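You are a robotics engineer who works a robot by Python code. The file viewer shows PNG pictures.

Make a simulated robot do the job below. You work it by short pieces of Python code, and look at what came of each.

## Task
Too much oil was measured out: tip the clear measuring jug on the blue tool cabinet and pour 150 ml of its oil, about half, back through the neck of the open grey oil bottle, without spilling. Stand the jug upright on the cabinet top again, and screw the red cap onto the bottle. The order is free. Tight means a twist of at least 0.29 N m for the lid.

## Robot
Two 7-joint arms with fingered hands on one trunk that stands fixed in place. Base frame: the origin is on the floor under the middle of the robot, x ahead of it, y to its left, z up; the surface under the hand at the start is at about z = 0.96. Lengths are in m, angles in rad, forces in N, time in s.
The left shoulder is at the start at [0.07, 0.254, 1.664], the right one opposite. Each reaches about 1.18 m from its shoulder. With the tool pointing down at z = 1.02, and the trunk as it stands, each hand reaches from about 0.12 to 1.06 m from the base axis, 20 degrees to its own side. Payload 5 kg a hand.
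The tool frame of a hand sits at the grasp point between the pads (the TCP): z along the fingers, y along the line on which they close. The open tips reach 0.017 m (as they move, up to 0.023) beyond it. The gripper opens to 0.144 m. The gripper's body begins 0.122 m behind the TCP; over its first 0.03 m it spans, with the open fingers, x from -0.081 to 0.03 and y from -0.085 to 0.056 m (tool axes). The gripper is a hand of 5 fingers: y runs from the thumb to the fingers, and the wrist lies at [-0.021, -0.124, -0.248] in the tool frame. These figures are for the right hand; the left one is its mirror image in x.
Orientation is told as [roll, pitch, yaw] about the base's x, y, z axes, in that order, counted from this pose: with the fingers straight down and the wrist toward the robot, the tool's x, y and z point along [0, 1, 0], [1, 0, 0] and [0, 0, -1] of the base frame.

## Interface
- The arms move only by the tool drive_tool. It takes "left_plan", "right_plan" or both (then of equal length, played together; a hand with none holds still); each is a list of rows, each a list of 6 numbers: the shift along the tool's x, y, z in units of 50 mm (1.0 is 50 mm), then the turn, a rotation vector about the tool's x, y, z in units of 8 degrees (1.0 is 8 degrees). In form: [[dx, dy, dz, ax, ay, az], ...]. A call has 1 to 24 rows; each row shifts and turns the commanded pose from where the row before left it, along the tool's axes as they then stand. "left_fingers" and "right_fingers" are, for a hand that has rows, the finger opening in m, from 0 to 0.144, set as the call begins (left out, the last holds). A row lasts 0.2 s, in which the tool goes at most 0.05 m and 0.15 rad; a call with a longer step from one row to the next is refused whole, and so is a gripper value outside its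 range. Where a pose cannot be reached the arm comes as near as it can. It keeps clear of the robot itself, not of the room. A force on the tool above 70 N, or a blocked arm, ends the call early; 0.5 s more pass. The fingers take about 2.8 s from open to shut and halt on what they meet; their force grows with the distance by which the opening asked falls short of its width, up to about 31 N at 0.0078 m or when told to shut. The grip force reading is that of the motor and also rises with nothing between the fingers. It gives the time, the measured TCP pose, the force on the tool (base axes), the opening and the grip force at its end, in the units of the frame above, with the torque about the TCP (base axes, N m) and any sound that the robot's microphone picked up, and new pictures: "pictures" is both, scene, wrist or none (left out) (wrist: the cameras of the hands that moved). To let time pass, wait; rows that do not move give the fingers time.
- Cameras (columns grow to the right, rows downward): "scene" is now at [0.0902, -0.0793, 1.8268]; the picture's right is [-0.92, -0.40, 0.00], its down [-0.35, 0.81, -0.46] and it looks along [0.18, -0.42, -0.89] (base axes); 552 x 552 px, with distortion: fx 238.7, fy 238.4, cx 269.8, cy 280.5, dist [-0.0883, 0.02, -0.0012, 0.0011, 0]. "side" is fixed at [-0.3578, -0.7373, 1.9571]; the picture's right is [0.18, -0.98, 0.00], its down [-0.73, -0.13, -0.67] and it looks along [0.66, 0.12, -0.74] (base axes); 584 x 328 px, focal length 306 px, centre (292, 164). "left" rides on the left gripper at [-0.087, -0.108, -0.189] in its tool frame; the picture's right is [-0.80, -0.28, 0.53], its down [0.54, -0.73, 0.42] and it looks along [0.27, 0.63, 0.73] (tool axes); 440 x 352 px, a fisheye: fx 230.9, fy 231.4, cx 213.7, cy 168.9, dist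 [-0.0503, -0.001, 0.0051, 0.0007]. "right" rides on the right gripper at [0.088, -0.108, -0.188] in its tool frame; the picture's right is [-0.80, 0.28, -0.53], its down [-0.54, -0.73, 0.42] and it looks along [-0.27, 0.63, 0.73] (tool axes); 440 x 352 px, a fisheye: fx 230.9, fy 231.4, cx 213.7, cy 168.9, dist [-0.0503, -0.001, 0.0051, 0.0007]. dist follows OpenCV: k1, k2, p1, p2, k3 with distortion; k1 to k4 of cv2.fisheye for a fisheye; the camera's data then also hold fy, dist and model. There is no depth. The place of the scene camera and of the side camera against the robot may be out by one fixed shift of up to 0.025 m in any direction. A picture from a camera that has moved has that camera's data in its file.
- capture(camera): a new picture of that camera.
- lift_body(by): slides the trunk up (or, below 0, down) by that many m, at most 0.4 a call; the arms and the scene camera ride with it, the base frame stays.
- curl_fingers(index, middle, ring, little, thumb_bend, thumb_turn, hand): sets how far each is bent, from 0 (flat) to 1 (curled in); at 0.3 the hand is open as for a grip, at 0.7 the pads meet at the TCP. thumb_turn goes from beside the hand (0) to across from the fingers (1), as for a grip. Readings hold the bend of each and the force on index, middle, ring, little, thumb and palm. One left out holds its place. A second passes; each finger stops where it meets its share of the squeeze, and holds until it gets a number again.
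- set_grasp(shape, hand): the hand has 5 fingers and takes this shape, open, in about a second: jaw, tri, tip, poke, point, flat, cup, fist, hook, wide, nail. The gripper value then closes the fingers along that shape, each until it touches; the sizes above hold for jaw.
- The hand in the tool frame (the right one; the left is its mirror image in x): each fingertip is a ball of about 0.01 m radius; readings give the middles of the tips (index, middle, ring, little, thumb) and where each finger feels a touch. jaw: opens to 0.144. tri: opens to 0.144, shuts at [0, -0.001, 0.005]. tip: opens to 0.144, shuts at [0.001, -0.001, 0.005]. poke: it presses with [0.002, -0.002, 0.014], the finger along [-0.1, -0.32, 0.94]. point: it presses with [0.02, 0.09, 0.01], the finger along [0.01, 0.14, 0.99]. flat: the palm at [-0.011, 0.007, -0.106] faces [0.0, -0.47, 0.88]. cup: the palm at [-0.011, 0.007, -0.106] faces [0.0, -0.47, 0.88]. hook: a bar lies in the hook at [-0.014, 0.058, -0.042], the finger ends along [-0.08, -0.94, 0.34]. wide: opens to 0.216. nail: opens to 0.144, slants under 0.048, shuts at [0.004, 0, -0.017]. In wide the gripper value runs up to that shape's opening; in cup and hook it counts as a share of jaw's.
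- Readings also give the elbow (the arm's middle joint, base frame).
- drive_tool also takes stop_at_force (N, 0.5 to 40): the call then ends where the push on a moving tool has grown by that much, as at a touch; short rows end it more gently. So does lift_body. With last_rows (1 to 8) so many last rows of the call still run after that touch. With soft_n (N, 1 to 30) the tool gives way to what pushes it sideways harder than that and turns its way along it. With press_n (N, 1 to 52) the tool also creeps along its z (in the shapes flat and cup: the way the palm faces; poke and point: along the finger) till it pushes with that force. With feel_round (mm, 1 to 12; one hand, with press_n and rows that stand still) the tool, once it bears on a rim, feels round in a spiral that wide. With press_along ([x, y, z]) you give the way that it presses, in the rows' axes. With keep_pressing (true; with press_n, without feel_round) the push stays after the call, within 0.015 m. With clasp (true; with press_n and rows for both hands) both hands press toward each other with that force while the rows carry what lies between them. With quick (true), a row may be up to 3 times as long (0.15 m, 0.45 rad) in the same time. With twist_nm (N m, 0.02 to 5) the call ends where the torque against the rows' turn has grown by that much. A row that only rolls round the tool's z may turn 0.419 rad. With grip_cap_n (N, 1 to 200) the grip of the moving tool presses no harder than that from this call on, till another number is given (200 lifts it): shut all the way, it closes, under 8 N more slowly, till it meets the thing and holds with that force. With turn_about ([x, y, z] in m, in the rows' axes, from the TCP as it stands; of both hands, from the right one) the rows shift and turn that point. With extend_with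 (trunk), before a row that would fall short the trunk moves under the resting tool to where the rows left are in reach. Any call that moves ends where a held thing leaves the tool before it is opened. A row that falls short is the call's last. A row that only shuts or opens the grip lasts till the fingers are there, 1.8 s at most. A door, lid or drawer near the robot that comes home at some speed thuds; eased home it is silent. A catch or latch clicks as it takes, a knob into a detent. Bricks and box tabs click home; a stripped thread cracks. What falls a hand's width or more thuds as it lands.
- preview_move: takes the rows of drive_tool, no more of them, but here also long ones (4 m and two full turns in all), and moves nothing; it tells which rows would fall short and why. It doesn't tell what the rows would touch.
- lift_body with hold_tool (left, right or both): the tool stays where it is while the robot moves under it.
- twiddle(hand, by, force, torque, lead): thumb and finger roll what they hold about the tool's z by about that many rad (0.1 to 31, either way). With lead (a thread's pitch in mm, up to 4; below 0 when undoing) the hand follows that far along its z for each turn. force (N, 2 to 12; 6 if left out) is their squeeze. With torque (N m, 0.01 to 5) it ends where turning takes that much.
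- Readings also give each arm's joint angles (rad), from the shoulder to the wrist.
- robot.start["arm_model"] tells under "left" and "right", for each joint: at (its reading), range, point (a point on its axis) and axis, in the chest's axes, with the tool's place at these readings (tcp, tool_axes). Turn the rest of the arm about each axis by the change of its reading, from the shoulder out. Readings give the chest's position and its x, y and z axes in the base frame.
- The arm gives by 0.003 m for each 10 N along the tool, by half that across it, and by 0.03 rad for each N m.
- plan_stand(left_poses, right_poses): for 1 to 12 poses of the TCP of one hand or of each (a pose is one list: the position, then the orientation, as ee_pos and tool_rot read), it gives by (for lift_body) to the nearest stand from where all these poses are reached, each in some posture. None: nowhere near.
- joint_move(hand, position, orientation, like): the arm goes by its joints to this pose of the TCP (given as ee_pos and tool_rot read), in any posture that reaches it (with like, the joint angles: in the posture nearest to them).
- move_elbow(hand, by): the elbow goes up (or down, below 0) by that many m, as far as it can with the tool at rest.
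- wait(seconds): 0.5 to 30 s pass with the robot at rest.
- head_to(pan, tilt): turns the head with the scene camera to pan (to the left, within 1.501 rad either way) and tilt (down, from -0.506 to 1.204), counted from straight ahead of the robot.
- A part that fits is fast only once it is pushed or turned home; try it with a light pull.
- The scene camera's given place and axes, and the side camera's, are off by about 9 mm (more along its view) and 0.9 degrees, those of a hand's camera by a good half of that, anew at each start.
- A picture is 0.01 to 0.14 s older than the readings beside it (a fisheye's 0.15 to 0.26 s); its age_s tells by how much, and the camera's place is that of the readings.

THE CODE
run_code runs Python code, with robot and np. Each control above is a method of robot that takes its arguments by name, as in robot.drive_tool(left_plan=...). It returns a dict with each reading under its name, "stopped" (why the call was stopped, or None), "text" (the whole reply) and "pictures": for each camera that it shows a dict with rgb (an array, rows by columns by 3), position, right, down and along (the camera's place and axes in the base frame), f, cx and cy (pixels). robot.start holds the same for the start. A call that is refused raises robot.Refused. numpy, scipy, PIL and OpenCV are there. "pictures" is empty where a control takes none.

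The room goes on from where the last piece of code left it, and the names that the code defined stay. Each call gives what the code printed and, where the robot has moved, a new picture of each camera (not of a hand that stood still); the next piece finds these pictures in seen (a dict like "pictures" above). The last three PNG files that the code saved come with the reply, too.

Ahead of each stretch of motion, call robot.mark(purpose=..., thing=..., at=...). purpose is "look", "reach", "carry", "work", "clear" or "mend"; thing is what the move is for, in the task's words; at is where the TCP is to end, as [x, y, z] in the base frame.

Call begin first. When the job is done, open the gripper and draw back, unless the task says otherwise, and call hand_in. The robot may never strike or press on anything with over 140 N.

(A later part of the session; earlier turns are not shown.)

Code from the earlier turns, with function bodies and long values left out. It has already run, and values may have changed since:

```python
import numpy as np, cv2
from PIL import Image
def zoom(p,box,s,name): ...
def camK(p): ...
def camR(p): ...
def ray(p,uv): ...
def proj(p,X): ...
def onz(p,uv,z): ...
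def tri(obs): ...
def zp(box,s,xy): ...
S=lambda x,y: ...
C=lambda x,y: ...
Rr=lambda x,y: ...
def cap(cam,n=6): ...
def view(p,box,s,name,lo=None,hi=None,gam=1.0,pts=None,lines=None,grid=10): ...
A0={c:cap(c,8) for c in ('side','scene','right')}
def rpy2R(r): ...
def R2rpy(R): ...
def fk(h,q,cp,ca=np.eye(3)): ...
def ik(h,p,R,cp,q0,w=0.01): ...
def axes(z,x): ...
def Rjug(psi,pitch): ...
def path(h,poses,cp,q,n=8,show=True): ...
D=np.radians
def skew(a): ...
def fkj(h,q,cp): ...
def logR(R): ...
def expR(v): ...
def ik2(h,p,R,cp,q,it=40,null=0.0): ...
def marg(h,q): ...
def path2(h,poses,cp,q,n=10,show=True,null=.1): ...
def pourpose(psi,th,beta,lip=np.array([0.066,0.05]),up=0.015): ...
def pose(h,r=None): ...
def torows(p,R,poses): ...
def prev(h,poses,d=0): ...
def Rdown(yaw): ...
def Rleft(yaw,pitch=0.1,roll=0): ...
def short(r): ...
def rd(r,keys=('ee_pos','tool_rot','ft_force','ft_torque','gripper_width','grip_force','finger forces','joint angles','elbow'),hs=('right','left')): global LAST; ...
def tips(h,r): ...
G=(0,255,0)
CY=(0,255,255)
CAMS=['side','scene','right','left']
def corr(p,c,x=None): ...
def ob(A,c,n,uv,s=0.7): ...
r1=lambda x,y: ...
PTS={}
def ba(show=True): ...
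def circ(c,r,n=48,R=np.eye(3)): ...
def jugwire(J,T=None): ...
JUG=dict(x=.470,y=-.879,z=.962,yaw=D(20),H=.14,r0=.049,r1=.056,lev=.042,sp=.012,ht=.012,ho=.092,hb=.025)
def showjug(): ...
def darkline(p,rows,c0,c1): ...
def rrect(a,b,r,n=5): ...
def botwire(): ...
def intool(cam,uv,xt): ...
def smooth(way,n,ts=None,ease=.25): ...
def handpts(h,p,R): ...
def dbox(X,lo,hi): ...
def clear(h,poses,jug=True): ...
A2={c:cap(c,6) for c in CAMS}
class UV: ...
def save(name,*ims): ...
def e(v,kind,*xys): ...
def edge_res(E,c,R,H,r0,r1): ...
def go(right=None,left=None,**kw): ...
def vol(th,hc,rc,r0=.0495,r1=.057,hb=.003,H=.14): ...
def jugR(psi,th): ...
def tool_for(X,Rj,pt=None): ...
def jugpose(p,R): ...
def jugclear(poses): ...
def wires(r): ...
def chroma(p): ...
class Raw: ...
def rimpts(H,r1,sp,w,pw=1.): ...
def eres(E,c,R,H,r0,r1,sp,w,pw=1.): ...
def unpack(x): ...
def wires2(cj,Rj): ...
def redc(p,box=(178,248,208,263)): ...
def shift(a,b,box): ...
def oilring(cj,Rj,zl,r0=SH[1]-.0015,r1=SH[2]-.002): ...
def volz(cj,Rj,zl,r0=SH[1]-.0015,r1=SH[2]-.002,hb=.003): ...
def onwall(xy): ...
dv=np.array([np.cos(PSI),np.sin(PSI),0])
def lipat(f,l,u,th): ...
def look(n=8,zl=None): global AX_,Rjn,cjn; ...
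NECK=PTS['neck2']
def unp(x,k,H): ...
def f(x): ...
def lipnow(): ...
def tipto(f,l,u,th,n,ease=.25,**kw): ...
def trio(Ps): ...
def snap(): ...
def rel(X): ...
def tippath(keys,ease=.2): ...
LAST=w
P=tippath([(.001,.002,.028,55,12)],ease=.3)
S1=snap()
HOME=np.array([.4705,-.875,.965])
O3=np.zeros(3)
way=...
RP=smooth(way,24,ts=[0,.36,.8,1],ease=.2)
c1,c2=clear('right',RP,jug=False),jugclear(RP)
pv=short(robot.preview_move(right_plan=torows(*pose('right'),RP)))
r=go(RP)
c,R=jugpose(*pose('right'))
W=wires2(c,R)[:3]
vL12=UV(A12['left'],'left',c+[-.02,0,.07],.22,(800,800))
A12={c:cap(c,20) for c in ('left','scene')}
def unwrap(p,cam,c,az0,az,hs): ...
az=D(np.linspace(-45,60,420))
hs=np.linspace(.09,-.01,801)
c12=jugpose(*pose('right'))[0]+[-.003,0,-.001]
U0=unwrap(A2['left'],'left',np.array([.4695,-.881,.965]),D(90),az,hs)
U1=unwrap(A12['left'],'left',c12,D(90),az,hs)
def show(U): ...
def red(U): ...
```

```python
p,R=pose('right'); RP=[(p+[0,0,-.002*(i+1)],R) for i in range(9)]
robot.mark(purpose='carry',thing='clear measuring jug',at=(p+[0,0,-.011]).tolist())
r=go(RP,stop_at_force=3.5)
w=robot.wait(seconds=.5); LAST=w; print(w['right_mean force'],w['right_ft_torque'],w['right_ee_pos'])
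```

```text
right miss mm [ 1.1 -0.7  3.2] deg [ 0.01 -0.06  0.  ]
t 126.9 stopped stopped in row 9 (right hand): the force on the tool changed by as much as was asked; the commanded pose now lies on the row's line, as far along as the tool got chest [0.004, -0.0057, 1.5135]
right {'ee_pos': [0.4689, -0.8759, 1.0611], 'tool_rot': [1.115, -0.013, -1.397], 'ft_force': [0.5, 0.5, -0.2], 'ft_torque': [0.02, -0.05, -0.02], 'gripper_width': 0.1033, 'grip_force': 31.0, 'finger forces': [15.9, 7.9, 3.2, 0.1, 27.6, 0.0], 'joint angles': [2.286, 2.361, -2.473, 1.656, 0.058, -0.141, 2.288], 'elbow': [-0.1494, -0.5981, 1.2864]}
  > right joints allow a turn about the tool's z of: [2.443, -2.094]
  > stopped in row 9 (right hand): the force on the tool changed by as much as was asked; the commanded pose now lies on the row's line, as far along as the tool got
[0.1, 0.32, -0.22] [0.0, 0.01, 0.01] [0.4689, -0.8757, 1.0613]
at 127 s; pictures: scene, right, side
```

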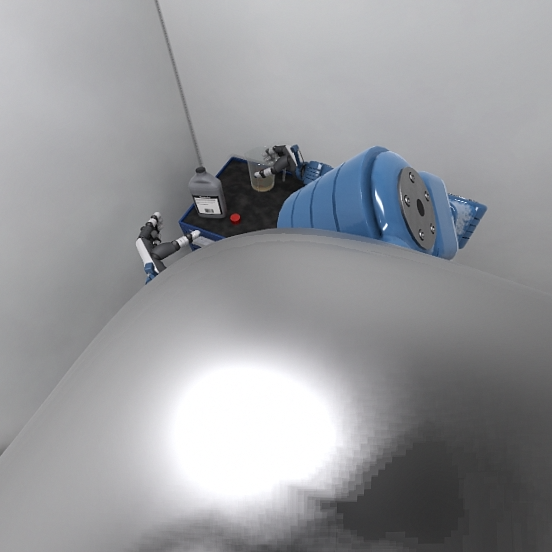

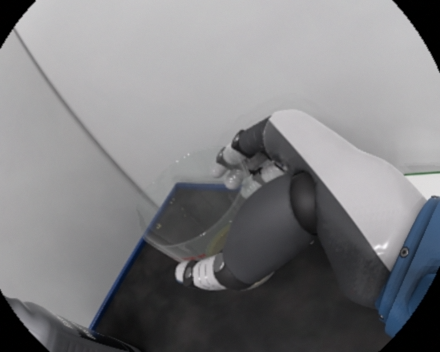

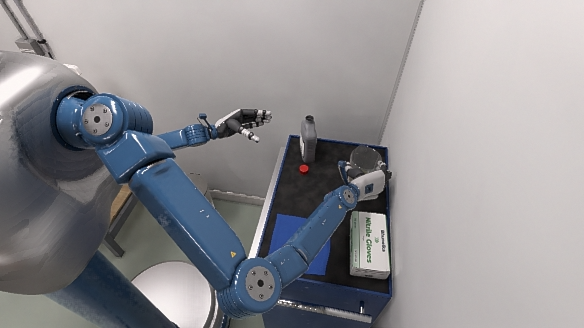

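```python
robot.mark(purpose='clear',thing='clear measuring jug',at=[.385,-.862,1.16])
r=robot.drive_tool(right_plan=[[0]*6],right_fingers=0.136); rd(r,hs=['right'])
CAP=PTS['cap'].copy(); JUG.update(x=.469,y=-.876,z=.964)
q_now=np.array(LAST['right_joint angles']); cp1=np.array(LAST['chest position']); p,R=pose('right')
for d2 in (.18,.22):
  for yw in (-90,):
    print('further down',d2,'yaw',yw)
    way=[(p,R),(p+[-.06,.003,.055],R),(np.array([.39,-.80,1.22]),expR(logR(Rdown(D(yw))@R.T)*.35)@R),(np.array([.46,-.6354,CAP[2]+d2+.03]),Rdown(D(yw)))]
    RP=smooth(way,24,ts=[0,.2,.52,1]); print(clear('right',RP))
    q,_,_=path2('right',RP[5::6],cp1,q_now,n=6)
    cp2=cp1-[0,0,d2]; print(' pick, lift, neck, turns')
    q,_,_=path2('right',[(CAP,Rdown(D(yw))),(CAP+[0,0,.1],Rdown(D(yw))),(CAP+[0,0,.22],Rdown(D(-70))),(NECK+[0,0,.03],Rdown(D(-30)))]+[(NECK,Rdown(D(y))) for y in (-30,0,30,60,30,0,-30,-60,-90)],cp2,q,n=8)
```

```text
t 129.3 stopped None chest [0.004, -0.0059, 1.5135]
right {'ee_pos': [0.4691, -0.8734, 1.0609], 'tool_rot': [1.123, -0.009, -1.398], 'ft_force': [-0.8, -0.3, 0.7], 'ft_torque': [-0.04, -0.01, -0.04], 'gripper_width': 0.1368, 'grip_force': 0.0, 'finger forces': [0.2, 0.0, 0.0, 0.1, 0.0, 0.1], 'joint angles': [2.29, 2.363, -2.475, 1.656, 0.059, -0.14, 2.29], 'elbow': [-0.152, -0.5979, 1.2822]}
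further down 0.18 yaw -90
{'wall': (0.021, 2, 5), 'front': (0.327, 23, 16), 'top': (0.041, 0, 3), 'box': (0.022, 0, 13), 'bottle': (0.08, 23, 0), 'jug': (0.002, 0, 8), 'handle': (0.01, 0, 11)}
[ 2.08  2.41 -2.33  1.78  0.14 -0.13  2.28] err 0.000 marg 0.12 elbow [-0.21 -0.59  1.33] wrist [ 0.16 -0.78  1.2 ]
[ 1.44  2.28 -1.84  2.18  0.47 -0.61  2.27] err 0.000 marg 0.19 elbow [-0.21 -0.63  1.54] wrist [ 0.19 -0.7   1.39]
[ 1.22  1.98 -1.5   2.33  0.79 -1.33  2.18] err 0.000 marg 0.18 elbow [-0.08 -0.7   1.57] wrist [ 0.32 -0.58  1.45]
[ 1.16  1.63 -1.36  2.25  0.95 -1.79  2.18] err 0.000 marg 0.18 elbow [ 0.07 -0.72  1.52] wrist [ 0.44 -0.51  1.45]
 pick, lift, neck, turns
[ 1.1   1.58 -1.36  2.2   0.91 -1.75  2.2 ] err 0.000 marg 0.23 elbow [ 0.1  -0.72  1.33] wrist [ 0.46 -0.51  1.24]
[ 1.18  1.61 -1.2   2.22  1.03 -1.91  2.09] err 0.000 marg 0.10 elbow [ 0.08 -0.72  1.34] wrist [ 0.46 -0.51  1.34]
[ 1.21  1.71 -0.94  2.25  1.13 -1.86  1.64] err 0.000 marg 0.10 elbow [ 0.04 -0.72  1.37] wrist [ 0.41 -0.52  1.46]
[ 1.15  1.67 -0.91  2.05  1.21 -1.38  0.93] err 0.000 marg 0.21 elbow [ 0.06 -0.72  1.36] wrist [ 0.46 -0.59  1.45]
[ 1.11  1.69 -0.94  2.06  1.18 -1.31  0.96] err 0.000 marg 0.45 elbow [ 0.05 -0.72  1.37] wrist [ 0.46 -0.59  1.42]
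[ 1.11  1.75 -0.98  1.95  1.54 -1.04  0.27] err 0.000 marg 0.46 elbow [ 0.03 -0.72  1.38] wrist [ 0.45 -0.66  1.42]
[ 1.15  1.69 -1.01  1.76  1.93 -1.12 -0.48] err 0.000 marg 0.58 elbow [ 0.05 -0.72  1.36] wrist [ 0.48 -0.72  1.42]
[ 1.18  1.54 -0.98  1.55  2.11 -1.44 -1.03] err 0.000 marg 0.57 elbow [ 0.11 -0.72  1.34] wrist [ 0.54 -0.76  1.42]
[ 1.14  1.69 -1.    1.76  1.93 -1.12 -0.48] err 0.000 marg 0.62 elbow [ 0.05 -0.72  1.36] wrist [ 0.48 -0.72  1.42]
[ 1.1   1.75 -0.97  1.95  1.54 -1.04  0.27] err 0.000 marg 0.56 elbow [ 0.03 -0.72  1.38] wrist [ 0.45 -0.66  1.42]
[ 1.07  1.69 -0.91  2.06  1.18 -1.3   0.96] err 0.000 marg 0.45 elbow [ 0.05 -0.72  1.37] wrist [ 0.46 -0.59  1.42]
[ 1.08  1.52 -0.86  2.06  1.   -1.75  1.46] err 0.000 marg 0.26 elbow [ 0.12 -0.72  1.33] wrist [ 0.5  -0.53  1.42]
[ 1.87  1.38 -1.72  1.95  1.09 -2.01  1.98] err 0.000 marg 0.00 elbow [ 0.18 -0.71  1.37] wrist [ 0.56 -0.51  1.42]
further down 0.22 yaw -90
{'wall': (0.021, 2, 5), 'front': (0.327, 23, 16), 'top': (0.041, 0, 3), 'box': (0.022, 0, 13), 'bottle': (0.109, 23, 0), 'jug': (0.002, 0, 8), 'handle': (0.01, 0, 11)}
[ 2.08  2.41 -2.33  1.78  0.14 -0.13  2.28] err 0.000 marg 0.12 elbow [-0.21 -0.59  1.33] wrist [ 0.16 -0.78  1.2 ]
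[ 1.44  2.28 -1.84  2.18  0.47 -0.61  2.27] err 0.000 marg 0.19 elbow [-0.21 -0.63  1.54] wrist [ 0.19 -0.7   1.39]
[ 1.21  2.   -1.45  2.34  0.83 -1.34  2.16] err 0.000 marg 0.17 elbow [-0.08 -0.7   1.58] wrist [ 0.32 -0.58  1.47]
[ 1.15  1.65 -1.25  2.26  1.   -1.84  2.14] err 0.000 marg 0.16 elbow [ 0.07 -0.72  1.53] wrist [ 0.44 -0.51  1.49]
 pick, lift, neck, turns
[ 1.07  1.6  -1.23  2.21  0.96 -1.81  2.16] err 0.000 marg 0.17 elbow [ 0.09 -0.72  1.3 ] wrist [ 0.46 -0.51  1.24]
[ 1.14  1.61 -1.05  2.22  1.08 -1.98  2.05] err 0.000 marg 0.03 elbow [ 0.08 -0.72  1.31] wrist [ 0.46 -0.51  1.34]
[ 1.14  1.68 -0.77  2.22  1.17 -1.93  1.6 ] err 0.000 marg 0.04 elbow [ 0.05 -0.72  1.33] wrist [ 0.41 -0.52  1.46]
[ 1.06  1.64 -0.73  2.02  1.25 -1.46  0.89] err 0.000 marg 0.14 elbow [ 0.07 -0.72  1.32] wrist [ 0.46 -0.59  1.45]
[ 1.01  1.67 -0.76  2.04  1.23 -1.38  0.93] err 0.000 marg 0.47 elbow [ 0.06 -0.72  1.33] wrist [ 0.46 -0.59  1.42]
[ 1.02  1.74 -0.82  1.93  1.58 -1.12  0.26] err 0.000 marg 0.48 elbow [ 0.03 -0.72  1.34] wrist [ 0.45 -0.66  1.42]
[ 1.06  1.67 -0.84  1.74  1.93 -1.2  -0.45] err 0.000 marg 0.60 elbow [ 0.06 -0.72  1.33] wrist [ 0.48 -0.72  1.42]
[ 1.11  1.51 -0.8   1.52  2.08 -1.53 -0.98] err 0.000 marg 0.48 elbow [ 0.12 -0.72  1.29] wrist [ 0.54 -0.76  1.42]
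[ 1.06  1.67 -0.84  1.74  1.93 -1.2  -0.45] err 0.000 marg 0.53 elbow [ 0.06 -0.72  1.33] wrist [ 0.48 -0.72  1.42]
[ 1.01  1.74 -0.81  1.93  1.58 -1.11  0.26] err 0.000 marg 0.58 elbow [ 0.03 -0.72  1.35] wrist [ 0.45 -0.66  1.42]
[ 0.97  1.68 -0.72  2.04  1.23 -1.38  0.93] err 0.000 marg 0.47 elbow [ 0.06 -0.72  1.33] wrist [ 0.46 -0.59  1.42]
[ 1.01  1.48 -0.68  2.04  1.01 -1.84  1.4 ] err 0.000 marg 0.16 elbow [ 0.14 -0.72  1.29] wrist [ 0.5  -0.53  1.42]
[ 2.2   1.35 -2.    1.93  1.17 -2.01  1.96] err 0.000 marg 0.00 elbow [ 0.18 -0.71  1.36] wrist [ 0.56 -0.51  1.42]
at 129 s; pictures: scene, right, side
```

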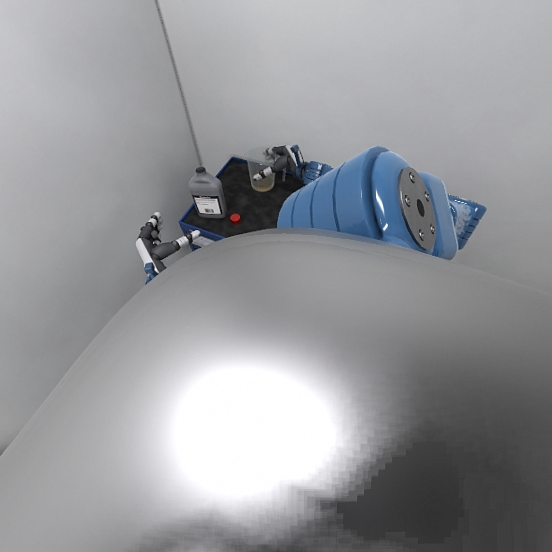

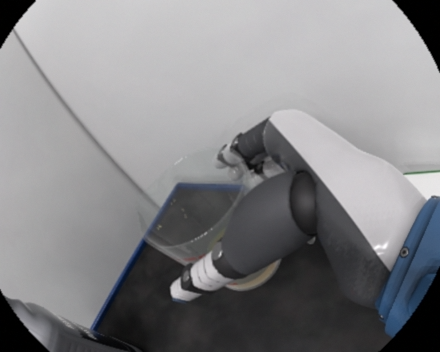

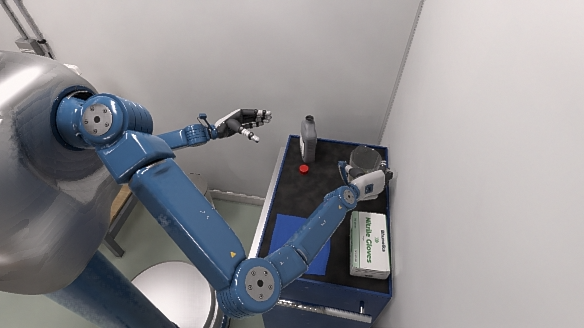

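```python
for d2 in (.17,.19,.21):
    print(d2,[short(prev('left',[([.58,-.50,1.09],Rleft(D(yw),.1)),([NECK[0],-.633,1.072],Rleft(D(yw),.1))],d2)) for yw in (-5,0,5)])
YP=D(-80); p,R=pose('right')
way=[(p,R),(p+[-.062,-.004,.05],R),(np.array([.385,-.81,1.22]),expR(logR(Rdown(YP)@R.T)*.35)@R),(np.array([.472,-.6354,CAP[2]+.2+.045]),Rdown(YP))]
RP=smooth(way,24,ts=[0,.22,.54,1],ease=.2)
print([(min(clear('right',[x])[k][0] for k in('jug','handle'))) for x in RP]); print(clear('right',RP))
rows=np.array(torows(p,R,RP)); print(np.linalg.norm(rows[:,3:],axis=1).max()*D(8),short(robot.preview_move(right_plan=rows.tolist())))
```

```text
0.17 ["row 2: the arm would meet the robot's body; short by 0.023 m and 0.0 rad", "row 2: the arm would meet the robot's body; short by 0.029 m and 0.0 rad", "row 2: the arm would meet the robot's body; short by 0.044 m and 0.0 rad"]
0.19 ['ok', "row 2: the arm would meet the robot's body; short by 0.023 m and 0.0 rad", "row 2: the arm would meet the robot's body; short by 0.044 m and 0.0 rad"]
0.21 ['ok', "row 2: the arm would meet the robot's body; short by 0.018 m and 0.0 rad", "row 2: the arm would meet the robot's body; short by 0.03 m and 0.0 rad"]
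[0.002, 0.006, 0.007, 0.008, 0.011, 0.016, 0.024, 0.028, 0.031, 0.044, 0.062, 0.078, 0.085, 0.09, 0.095, 0.098, 0.101, 0.105, 0.111, 0.119, 0.128, 0.136, 0.142, 0.145]
{'wall': (0.017, 5, 5), 'front': (0.335, 23, 16), 'top': (0.041, 0, 3), 'box': (0.022, 0, 13), 'bottle': (0.092, 23, 0), 'jug': (0.002, 0, 8), 'handle': (0.01, 0, 11)}
0.08309013249985302 ok
at 129 s; pictures: scene, side
```

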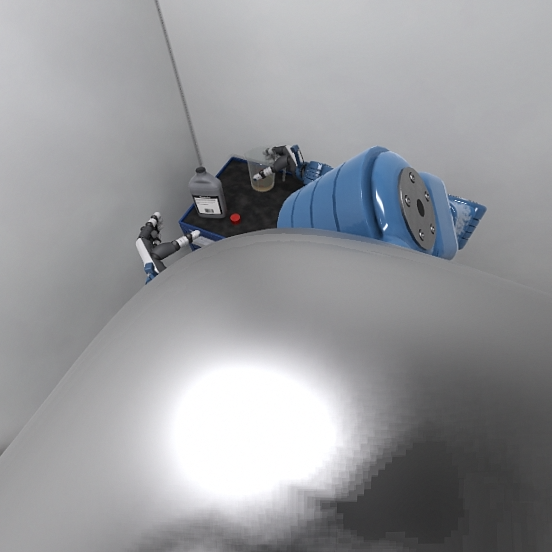

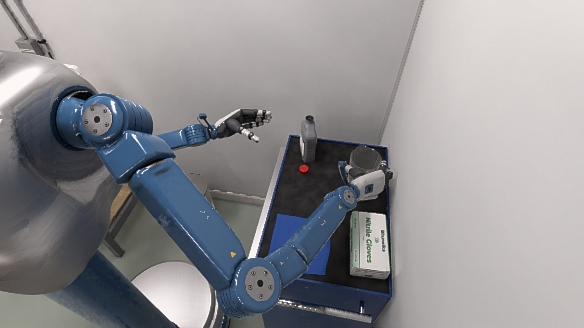

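```python
def deepest(d2,yw,z,pitch=.1,roll=0):
    best=None
    for y in (-.625,-.63,-.635,-.64,-.645,-.65,-.655):
        R_=Rleft(D(yw),pitch,D(roll))
        if short(prev('left',[([.58,-.50,z+.015],R_),([.582,-.58,z+.005],R_),([NECK[0],y,z],R_)],d2))=='ok': best=y
        elif best: break
    return best
for d2 in (.2,.25,.3):
    print(d2,{(yw,z):deepest(d2,yw,z) for yw in (-10,-5,0) for z in (1.07,1.09)})
```

```text
0.2 {(-10, 1.07): -0.65, (-10, 1.09): -0.655, (-5, 1.07): -0.635, (-5, 1.09): -0.645, (0, 1.07): None, (0, 1.09): -0.625}
0.25 {(-10, 1.07): -0.655, (-10, 1.09): -0.655, (-5, 1.07): -0.65, (-5, 1.09): -0.655, (0, 1.07): -0.635, (0, 1.09): -0.64}
0.3 {(-10, 1.07): -0.655, (-10, 1.09): -0.655, (-5, 1.07): -0.655, (-5, 1.09): -0.655, (0, 1.07): -0.65, (0, 1.09): -0.65}
at 129 s; pictures: scene, side
```

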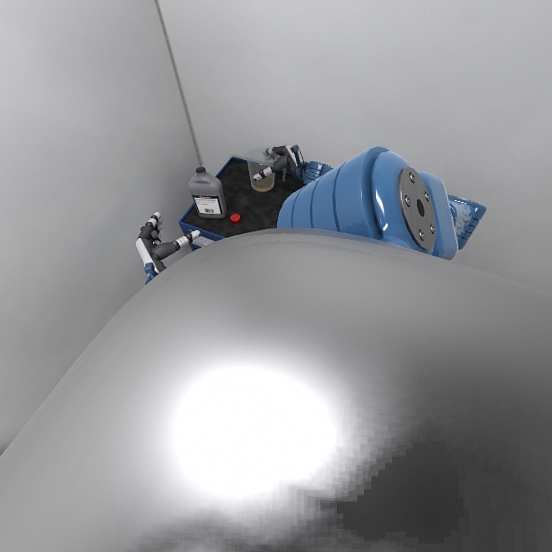

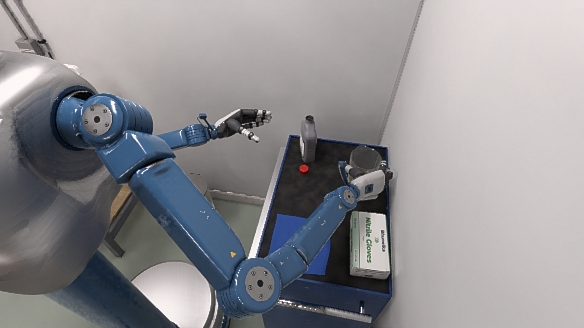

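```python
D2=.25; p,R=pose('right')
way=[(p,R),(p+[-.062,-.004,.05],R),(np.array([.385,-.81,1.225]),expR(logR(Rdown(YP)@R.T)*.35)@R),(np.array([.470,-.6354,CAP[2]+D2+.045]),Rdown(YP))]
RP=smooth(way,24,ts=[0,.22,.54,1],ease=.2); c1=clear('right',RP[1:]); pv=short(robot.preview_move(right_plan=torows(p,R,RP))); print(c1,pv)
q,E1,M1=path2('right',RP[5::6],cp1,q_now,n=6)
q,E2,M2=path2('right',[(CAP,Rdown(YP)),(CAP+[-.015,0,.08],Rdown(D(-70))),(CAP+[0,0,.22],Rdown(D(-30))),(NECK+[0,0,.04],Rdown(D(30)))]+[(NECK,Rdown(D(y))) for y in (60,90,60,30,0,-30,-60)],cp1-[0,0,D2],q,n=8)
assert pv=='ok' and min(v[0] for v in c1.values())>.004 and max(E1,E2)<.002
robot.mark(purpose='reach',thing='red cap',at=RP[-1][0].tolist())
r=go(RP); ST13=r
A13={c:cap(c,6) for c in CAMS}
W=jugwire(JUG)
save('a.png',UV(A13['left'],'left',[.469,-.876,1.035],.22,(700,700)).img(lines=W),UV(A13['side'],'side',[.469,-.876,1.035],.3,(700,700)).img())
```

```text
{'wall': (0.017, 4, 5), 'front': (0.337, 22, 16), 'top': (0.044, 0, 3), 'box': (0.026, 0, 13), 'bottle': (0.126, 22, 0), 'jug': (0.006, 0, 8), 'handle': (0.013, 0, 11)} ok
[ 2.09  2.4  -2.34  1.76  0.14 -0.11  2.28] err 0.000 marg 0.11 elbow [-0.21 -0.59  1.33] wrist [ 0.16 -0.79  1.19]
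[ 1.43  2.29 -1.86  2.13  0.43 -0.48  2.27] err 0.000 marg 0.19 elbow [-0.22 -0.63  1.54] wrist [ 0.17 -0.73  1.38]
[ 1.07  2.12 -1.32  2.33  0.87 -1.11  2.04] err 0.000 marg 0.18 elbow [-0.12 -0.67  1.63] wrist [ 0.29 -0.61  1.5 ]
[ 0.95  1.71 -0.96  2.28  1.03 -1.77  1.94] err 0.000 marg 0.18 elbow [ 0.05 -0.72  1.55] wrist [ 0.43 -0.51  1.53]
[ 0.83  1.68 -0.95  2.26  0.97 -1.7   2.  ] err 0.000 marg 0.24 elbow [ 0.06 -0.72  1.3 ] wrist [ 0.43 -0.51  1.24]
[ 0.82  1.83 -0.81  2.31  1.1  -1.62  1.78] err 0.000 marg 0.20 elbow [ 0.01 -0.71  1.35] wrist [ 0.4  -0.52  1.32]
[ 0.98  1.99 -0.69  2.18  1.47 -1.28  0.88] err 0.000 marg 0.20 elbow [-0.06 -0.69  1.38] wrist [ 0.35 -0.59  1.46]
[ 1.08  1.6  -0.66  1.68  1.89 -1.39 -0.39] err 0.000 marg 0.38 elbow [ 0.09 -0.72  1.29] wrist [ 0.48 -0.72  1.46]
[ 1.07  1.48 -0.68  1.5   2.05 -1.61 -0.93] err 0.000 marg 0.40 elbow [ 0.14 -0.72  1.26] wrist [ 0.54 -0.76  1.42]
[ 1.3   1.31 -0.84  1.31  2.07 -1.96 -1.36] err 0.000 marg 0.05 elbow [ 0.21 -0.7   1.25] wrist [ 0.6  -0.77  1.42]
[ 1.32  1.5  -0.95  1.5   2.08 -1.58 -0.95] err 0.000 marg 0.10 elbow [ 0.13 -0.72  1.27] wrist [ 0.54 -0.76  1.42]
[ 1.29  1.64 -0.97  1.72  1.9  -1.3  -0.42] err 0.000 marg 0.47 elbow [ 0.07 -0.72  1.29] wrist [ 0.48 -0.72  1.42]
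[ 1.26  1.69 -0.94  1.91  1.56 -1.24  0.25] err 0.000 marg 0.61 elbow [ 0.05 -0.72  1.29] wrist [ 0.45 -0.66  1.42]
[ 1.23  1.63 -0.88  2.02  1.24 -1.48  0.89] err 0.000 marg 0.49 elbow [ 0.07 -0.72  1.29] wrist [ 0.46 -0.59  1.42]
[ 1.27  1.47 -0.88  2.02  1.04 -1.88  1.38] err 0.000 marg 0.12 elbow [ 0.14 -0.72  1.27] wrist [ 0.5  -0.53  1.42]
right miss mm [ 1.1 -2.  -1.6] deg [-0.26  0.13  0.01]
t 135.2 stopped None chest [0.0041, -0.0068, 1.5135]
right {'ee_pos': [0.4711, -0.6374, 1.2766], 'tool_rot': [-0.003, -0.004, -1.396], 'ft_force': [-0.2, -0.2, 0.8], 'ft_torque': [-0.01, 0.0, -0.03], 'gripper_width': 0.1365, 'grip_force': 0.2, 'finger forces': [0.1, 0.0, 0.0, 0.1, 0.0, 0.0], 'joint angles': [0.853, 1.742, -0.887, 2.288, 1.037, -1.738, 1.957], 'elbow': [0.0435, -0.7205, 1.5641]}
  > right joints allow a turn about the tool's z of: [0.349, -3.665]
at 135 s; pictures: scene, right, side, a.png
```

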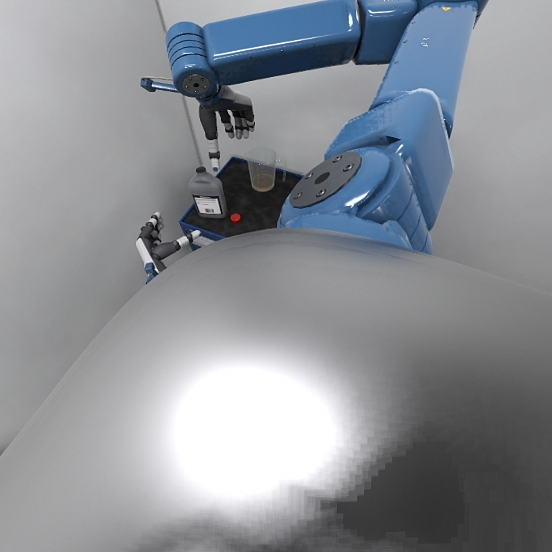

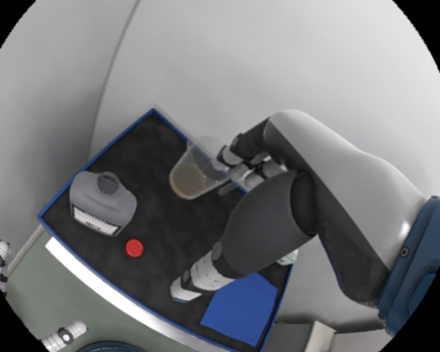

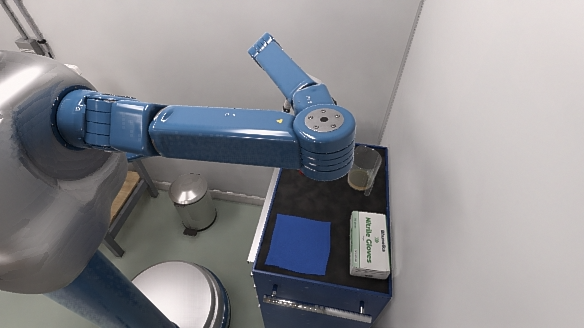

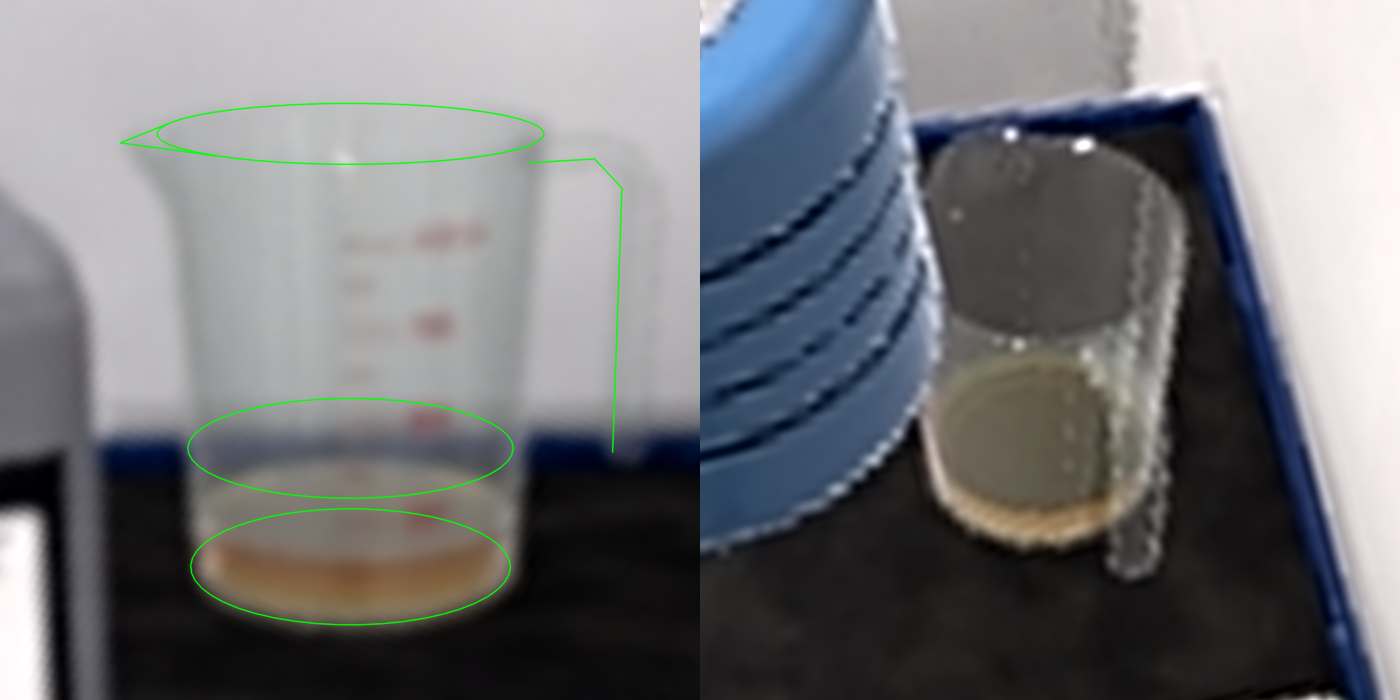

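```python
def redblob(p,X,rad=25,thr=None):
    uv=proj(corr(p,'right') if False else p,X); f=p.get('f32',p['rgb']).astype(float); return uv
print('workbench corner',onz(corr(A0['side'],'side'),(121,97),.88))
save('a.png',view(A13['right'],(60,160,160,270),8,None,pts=None,gam=.8))
robot.mark(purpose='reach',thing='red cap',at=[.471,-.637,1.027])
r=robot.set_grasp(shape='tri',hand='right'); rd(r,hs=['right']); print(r['right_fingertips'])
r=robot.lift_body(by=-D2,hold_tool='left'); rd(r); ST14=r
A14={c:cap(c,6) for c in CAMS}
Wc=[(circ(CAP,.0195),G),(circ(CAP-[0,0,.019],.0195),G),(circ(NECK,.0165),CY)]
save('b.png',view(corr(A14['right'],'right'),(110,150,270,310),5,None,lines=Wc,gam=.8,pts=[(tips('right',r),CY)]),UV(A14['scene'],'scene',CAP+[.03,0,.06],.3,(800,800)).img(lines=Wc))
```

```text
workbench corner [0.9211 0.5203 0.88  ]
t 136.1 stopped None chest [0.0041, -0.0068, 1.5136]
right {'ee_pos': [0.4709, -0.6374, 1.2768], 'tool_rot': [-0.003, -0.006, -1.396], 'ft_force': [-0.2, -0.7, -1.0], 'ft_torque': [0.01, 0.02, 0.04], 'gripper_width': 0.1372, 'grip_force': 0.2, 'finger forces': [0.0, 0.1, 0.1, 0.1, 0.0, 0.1], 'joint angles': [0.853, 1.742, -0.887, 2.288, 1.037, -1.74, 1.957], 'elbow': [0.0435, -0.7205, 1.5641]}
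[[0.0122, 0.079, 0.0045], [-0.0132, 0.0819, 0.006], [-0.0362, -0.011, -0.0751], [-0.0515, -0.013, -0.0823], [0.0, -0.083, 0.0027]]
t 140.7 stopped None chest [0.0053, -0.0048, 1.2643]
right {'ee_pos': [0.4697, -0.6366, 1.0274], 'tool_rot': [-0.003, -0.006, -1.396], 'ft_force': [0.0, -0.3, -0.1], 'ft_torque': [-0.03, -0.01, -0.01], 'gripper_width': 0.1364, 'grip_force': 0.1, 'finger forces': [0.0, 0.0, 0.0, 0.0, 0.0, 0.0], 'joint angles': [0.857, 1.744, -0.892, 2.288, 1.035, -1.737, 1.957], 'elbow': [0.045, -0.7193, 1.315]}
left {'ee_pos': [0.5774, -0.4395, 1.1013], 'tool_rot': [-1.471, -0.001, -0.053], 'ft_force': [0.3, 0.3, -0.5], 'ft_torque': [0.0, 0.01, -0.01], 'gripper_width': 0.1437, 'grip_force': 0.1, 'finger forces': [0.0, 0.1, 0.0, 0.1, 0.0, 0.0], 'joint angles': [0.731, -0.03, -1.154, 1.827, -0.005, -0.724, 2.161], 'elbow': [0.3952, 0.2077, 0.9261]}
at 146 s; pictures: scene, right, side, a.png, b.png
```

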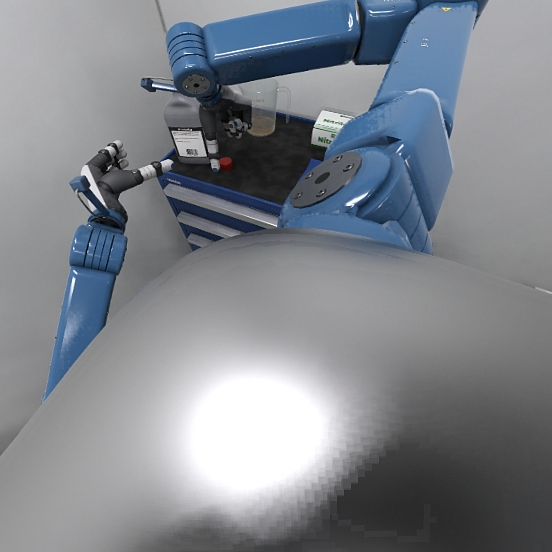

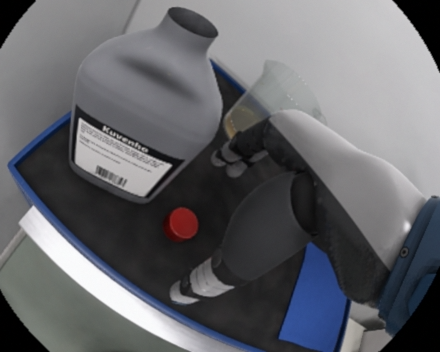

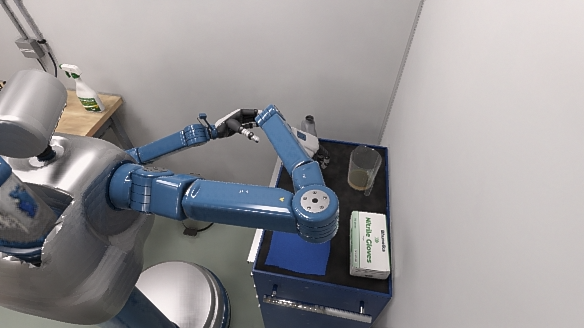

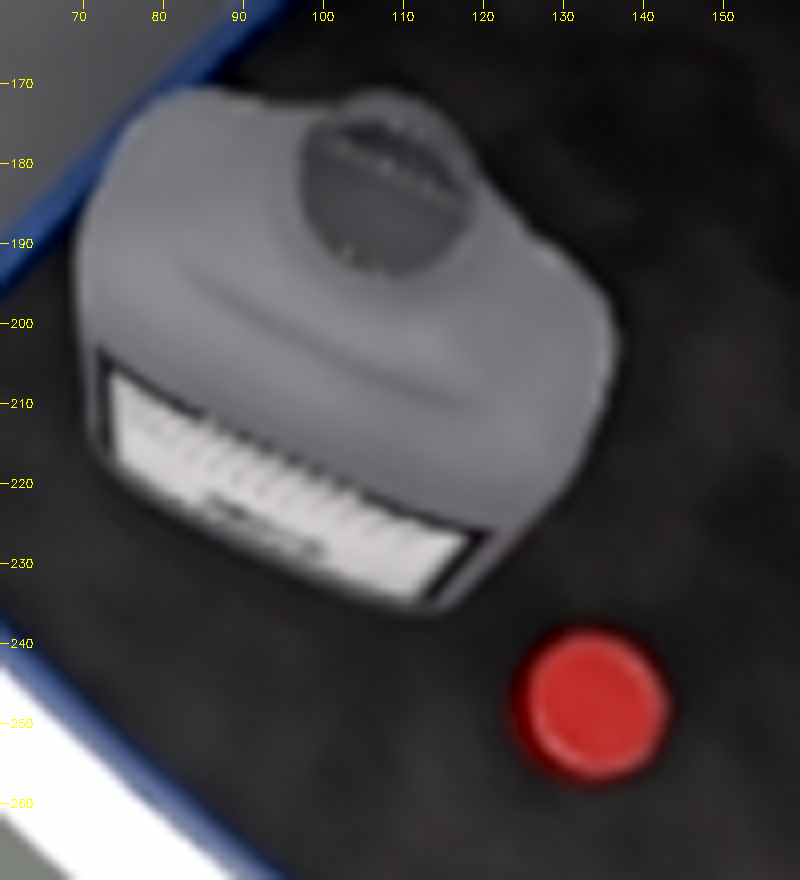

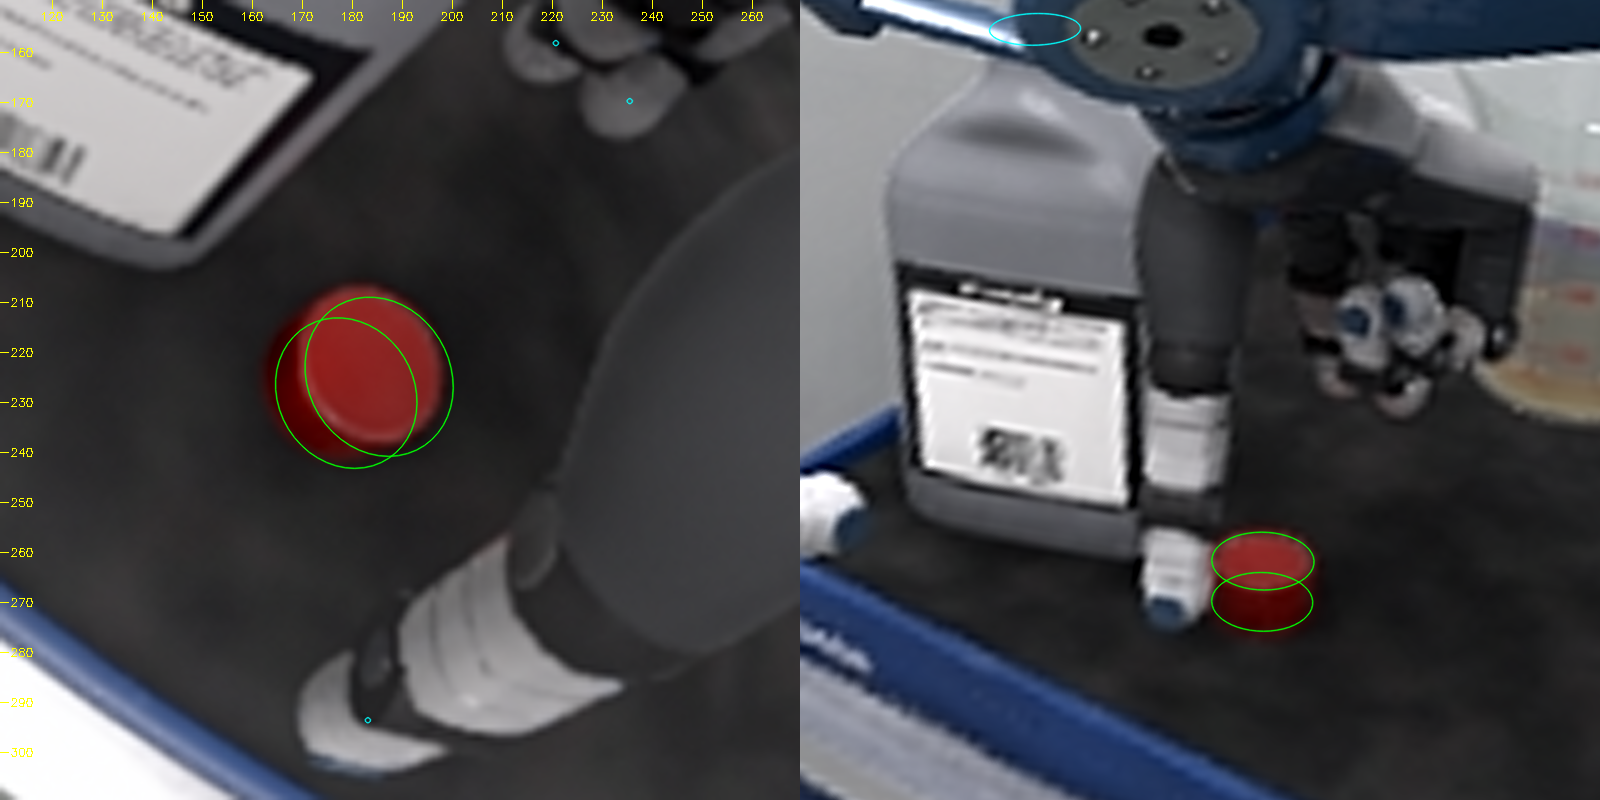

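```python
save('a.png',view(A14['right'],(155,0,230,50),10,None,gam=.8),view(A14['right'],(155,200,205,250),10,None,gam=.8))
ob(A13,'right','cap',(134.1,247.5),.5); ob(A13,'right','neck2',(107.8,184.0),.5); ob(A14,'right','cap',(183.6,222.4),.6)
vC14=UV(A14['scene'],'scene',CAP+[.03,0,.06],.3,(800,800)); ob(A14,'scene','cap',vC14.px((464,559)),.5)
ba()
```

```text
side [ 0.0018 -0.0015 -0.0099] [-0.5822 -0.0237 -0.1223]
scene [ 0.0034 -0.0114 -0.0117] [ 0.483  -0.3695 -0.1198]
right [ 0.0025 -0.0045 -0.0042] [-0.5514  0.3293  0.0018]
left [-0.0018  0.0037  0.012 ] [ 0.0003 -0.2258  0.5036]
cap [ 0.4804 -0.6382  0.9814] [0.0008 0.0009 0.0014]
cla [ 0.2469 -0.5712  0.9672] [0.0015 0.0017 0.0047]
clb [ 0.2475 -0.7754  0.9702] [0.0017 0.0026 0.0042]
hb [ 0.3835 -0.9109  0.9915] [0.0025 0.0041 0.004 ]
k1 [ 0.6864 -0.5395  0.9667] [0.0043 0.0023 0.0056]
k2 [ 0.6833 -0.9909  0.9698] [0.0056 0.0035 0.0045]
l_bn [ 0.5324 -0.6311  0.983 ] [0.0044 0.0045 0.0092]
l_tf [ 0.622  -0.5982  1.0806] [0.0018 0.0028 0.0021]
l_tn [ 0.5294 -0.6306  1.0805] [0.0017 0.0035 0.0019]
neck [ 0.5843 -0.6394  1.17  ] [0.0011 0.0009 0.0011]
neck2 [ 0.586  -0.6375  1.1701] [0.0011 0.0011 0.0013]
spout [ 0.5386 -0.8616  1.105 ] [0.0023 0.0034 0.0022]
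[('left', 'tip', [1.0, 5.2]), ('right', 'neck', [-0.4, 1.0]), ('right', 'k1', [-0.8, -0.1]), ('right', 'clb', [-0.8, -0.1]), ('left', 'cap', [0.0, -1.9]), ('right', 'l_tn', [-0.7, 1.1]), ('right', 'neck2', [0.6, -0.5])]
at 146 s; pictures: a.png
```

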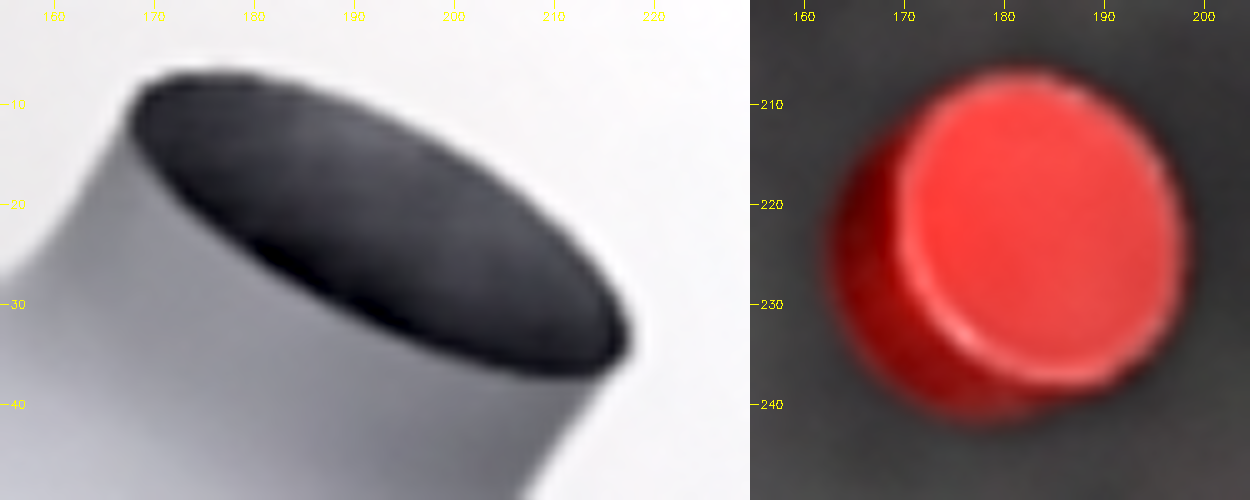

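```python
ob(A14,'right','neck2',(192.8,21.3),.8); ba(); CAP=PTS['cap'].copy(); NECK=PTS['neck2'].copy()
rc=corr(A14['right'],'right')
print('neck r',[np.round(np.linalg.norm((onz(rc,uv,NECK[2])-NECK)[:2]),4) for uv in ((167.3,11.5),(217.7,33.5),(195,11.3),(190,32.5))])
print('cap r',[np.round(np.linalg.norm((onz(rc,uv,CAP[2])-CAP)[:2]),4) for uv in ((169,221),(198.4,224),(181.5,206.4),(186,238.3))])
Rc=Rdown(YP); RP=smooth([pose('right'),(np.array([CAP[0],CAP[1],.992]),Rc)],9,ease=.4)
robot.mark(purpose='reach',thing='red cap',at=CAP.tolist())
r=go(RP,right_fingers=0.06); print(r['right_fingertips']); ST15=r
A15={c:cap(c,6) for c in ('right','scene','left')}
Wc=[(circ(CAP,.0192),G),(circ(CAP-[0,0,.02],.0192),G)]
save('b.png',view(corr(A15['right'],'right'),(150,160,260,270),7,None,lines=Wc,gam=.8,pts=[(tips('right',r),CY)]),UV(A15['scene'],'scene',CAP+[0,0,.02],.16,(770,770)).img(lines=Wc,pts=[(tips('right',r),CY)]))
```

```text
side [ 0.0016 -0.0013 -0.0102] [-0.5714 -0.0132 -0.1347]
scene [ 0.0038 -0.011  -0.0116] [ 0.4975 -0.4017 -0.1309]
right [ 0.0026 -0.005  -0.0059] [-0.5212  0.3371 -0.0547]
left [-0.002   0.0036  0.0124] [-0.0141 -0.2315  0.4753]
cap [ 0.4804 -0.6382  0.9813] [0.0009 0.0009 0.0014]
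cla [ 0.2464 -0.5711  0.9679] [0.0015 0.0018 0.0047]
clb [ 0.2471 -0.7755  0.971 ] [0.0017 0.0026 0.0041]
hb [ 0.3836 -0.9114  0.9915] [0.0025 0.0041 0.004 ]
k1 [ 0.6868 -0.5392  0.9666] [0.0042 0.0022 0.0056]
k2 [ 0.6841 -0.9914  0.9693] [0.0056 0.0035 0.0045]
l_bn [ 0.5327 -0.6311  0.9827] [0.0044 0.0045 0.0092]
l_tf [ 0.6222 -0.598   1.0805] [0.0018 0.0028 0.002 ]
l_tn [ 0.5297 -0.6306  1.0804] [0.0017 0.0035 0.0019]
neck [ 0.5845 -0.639   1.1699] [0.0011 0.0008 0.0011]
neck2 [ 0.5863 -0.6373  1.1697] [0.0009 0.0008 0.0012]
spout [ 0.539  -0.8617  1.1049] [0.0023 0.0034 0.0022]
[('left', 'tip', [1.2, 5.5]), ('right', 'neck', [-0.6, 1.0]), ('right', 'k1', [-0.7, -0.1]), ('right', 'clb', [-0.8, -0.1]), ('right', 'neck', [0.6, -0.1]), ('left', 'cap', [0.0, -1.8]), ('right', 'l_tn', [-0.7, 1.0]), ('right', 'neck2', [0.8, -0.2])]
neck r [np.float64(0.0163), np.float64(0.017), np.float64(0.0176), np.float64(0.0172)]
cap r [np.float64(0.0185), np.float64(0.0204), np.float64(0.0207), np.float64(0.0186)]
right miss mm [-0.3 -1.1 -1.3] deg [0.29 0.34 0.07]
t 148.9 stopped None chest [0.0055, -0.0049, 1.2642]
right {'ee_pos': [0.4801, -0.6393, 0.9907], 'tool_rot': [-0.005, 0.006, -1.395], 'ft_force': [-0.6, -0.3, 1.1], 'ft_torque': [-0.04, -0.03, 0.01], 'gripper_width': 0.0597, 'grip_force': 0.0, 'finger forces': [0.1, 0.0, 0.0, 0.1, 0.1, 0.0], 'joint angles': [0.817, 1.707, -0.927, 2.255, 0.988, -1.695, 1.981], 'elbow': [0.0579, -0.7204, 1.3063]}
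  > right joints allow a turn about the tool's z of: [0.349, -1.396]
[[0.0124, 0.0395, 0.006], [-0.0124, 0.0398, 0.006], [-0.036, -0.0101, -0.0784], [-0.0511, -0.0118, -0.0883], [-0.0002, -0.0413, 0.0039]]
at 149 s; pictures: scene, right, side, b.png
```

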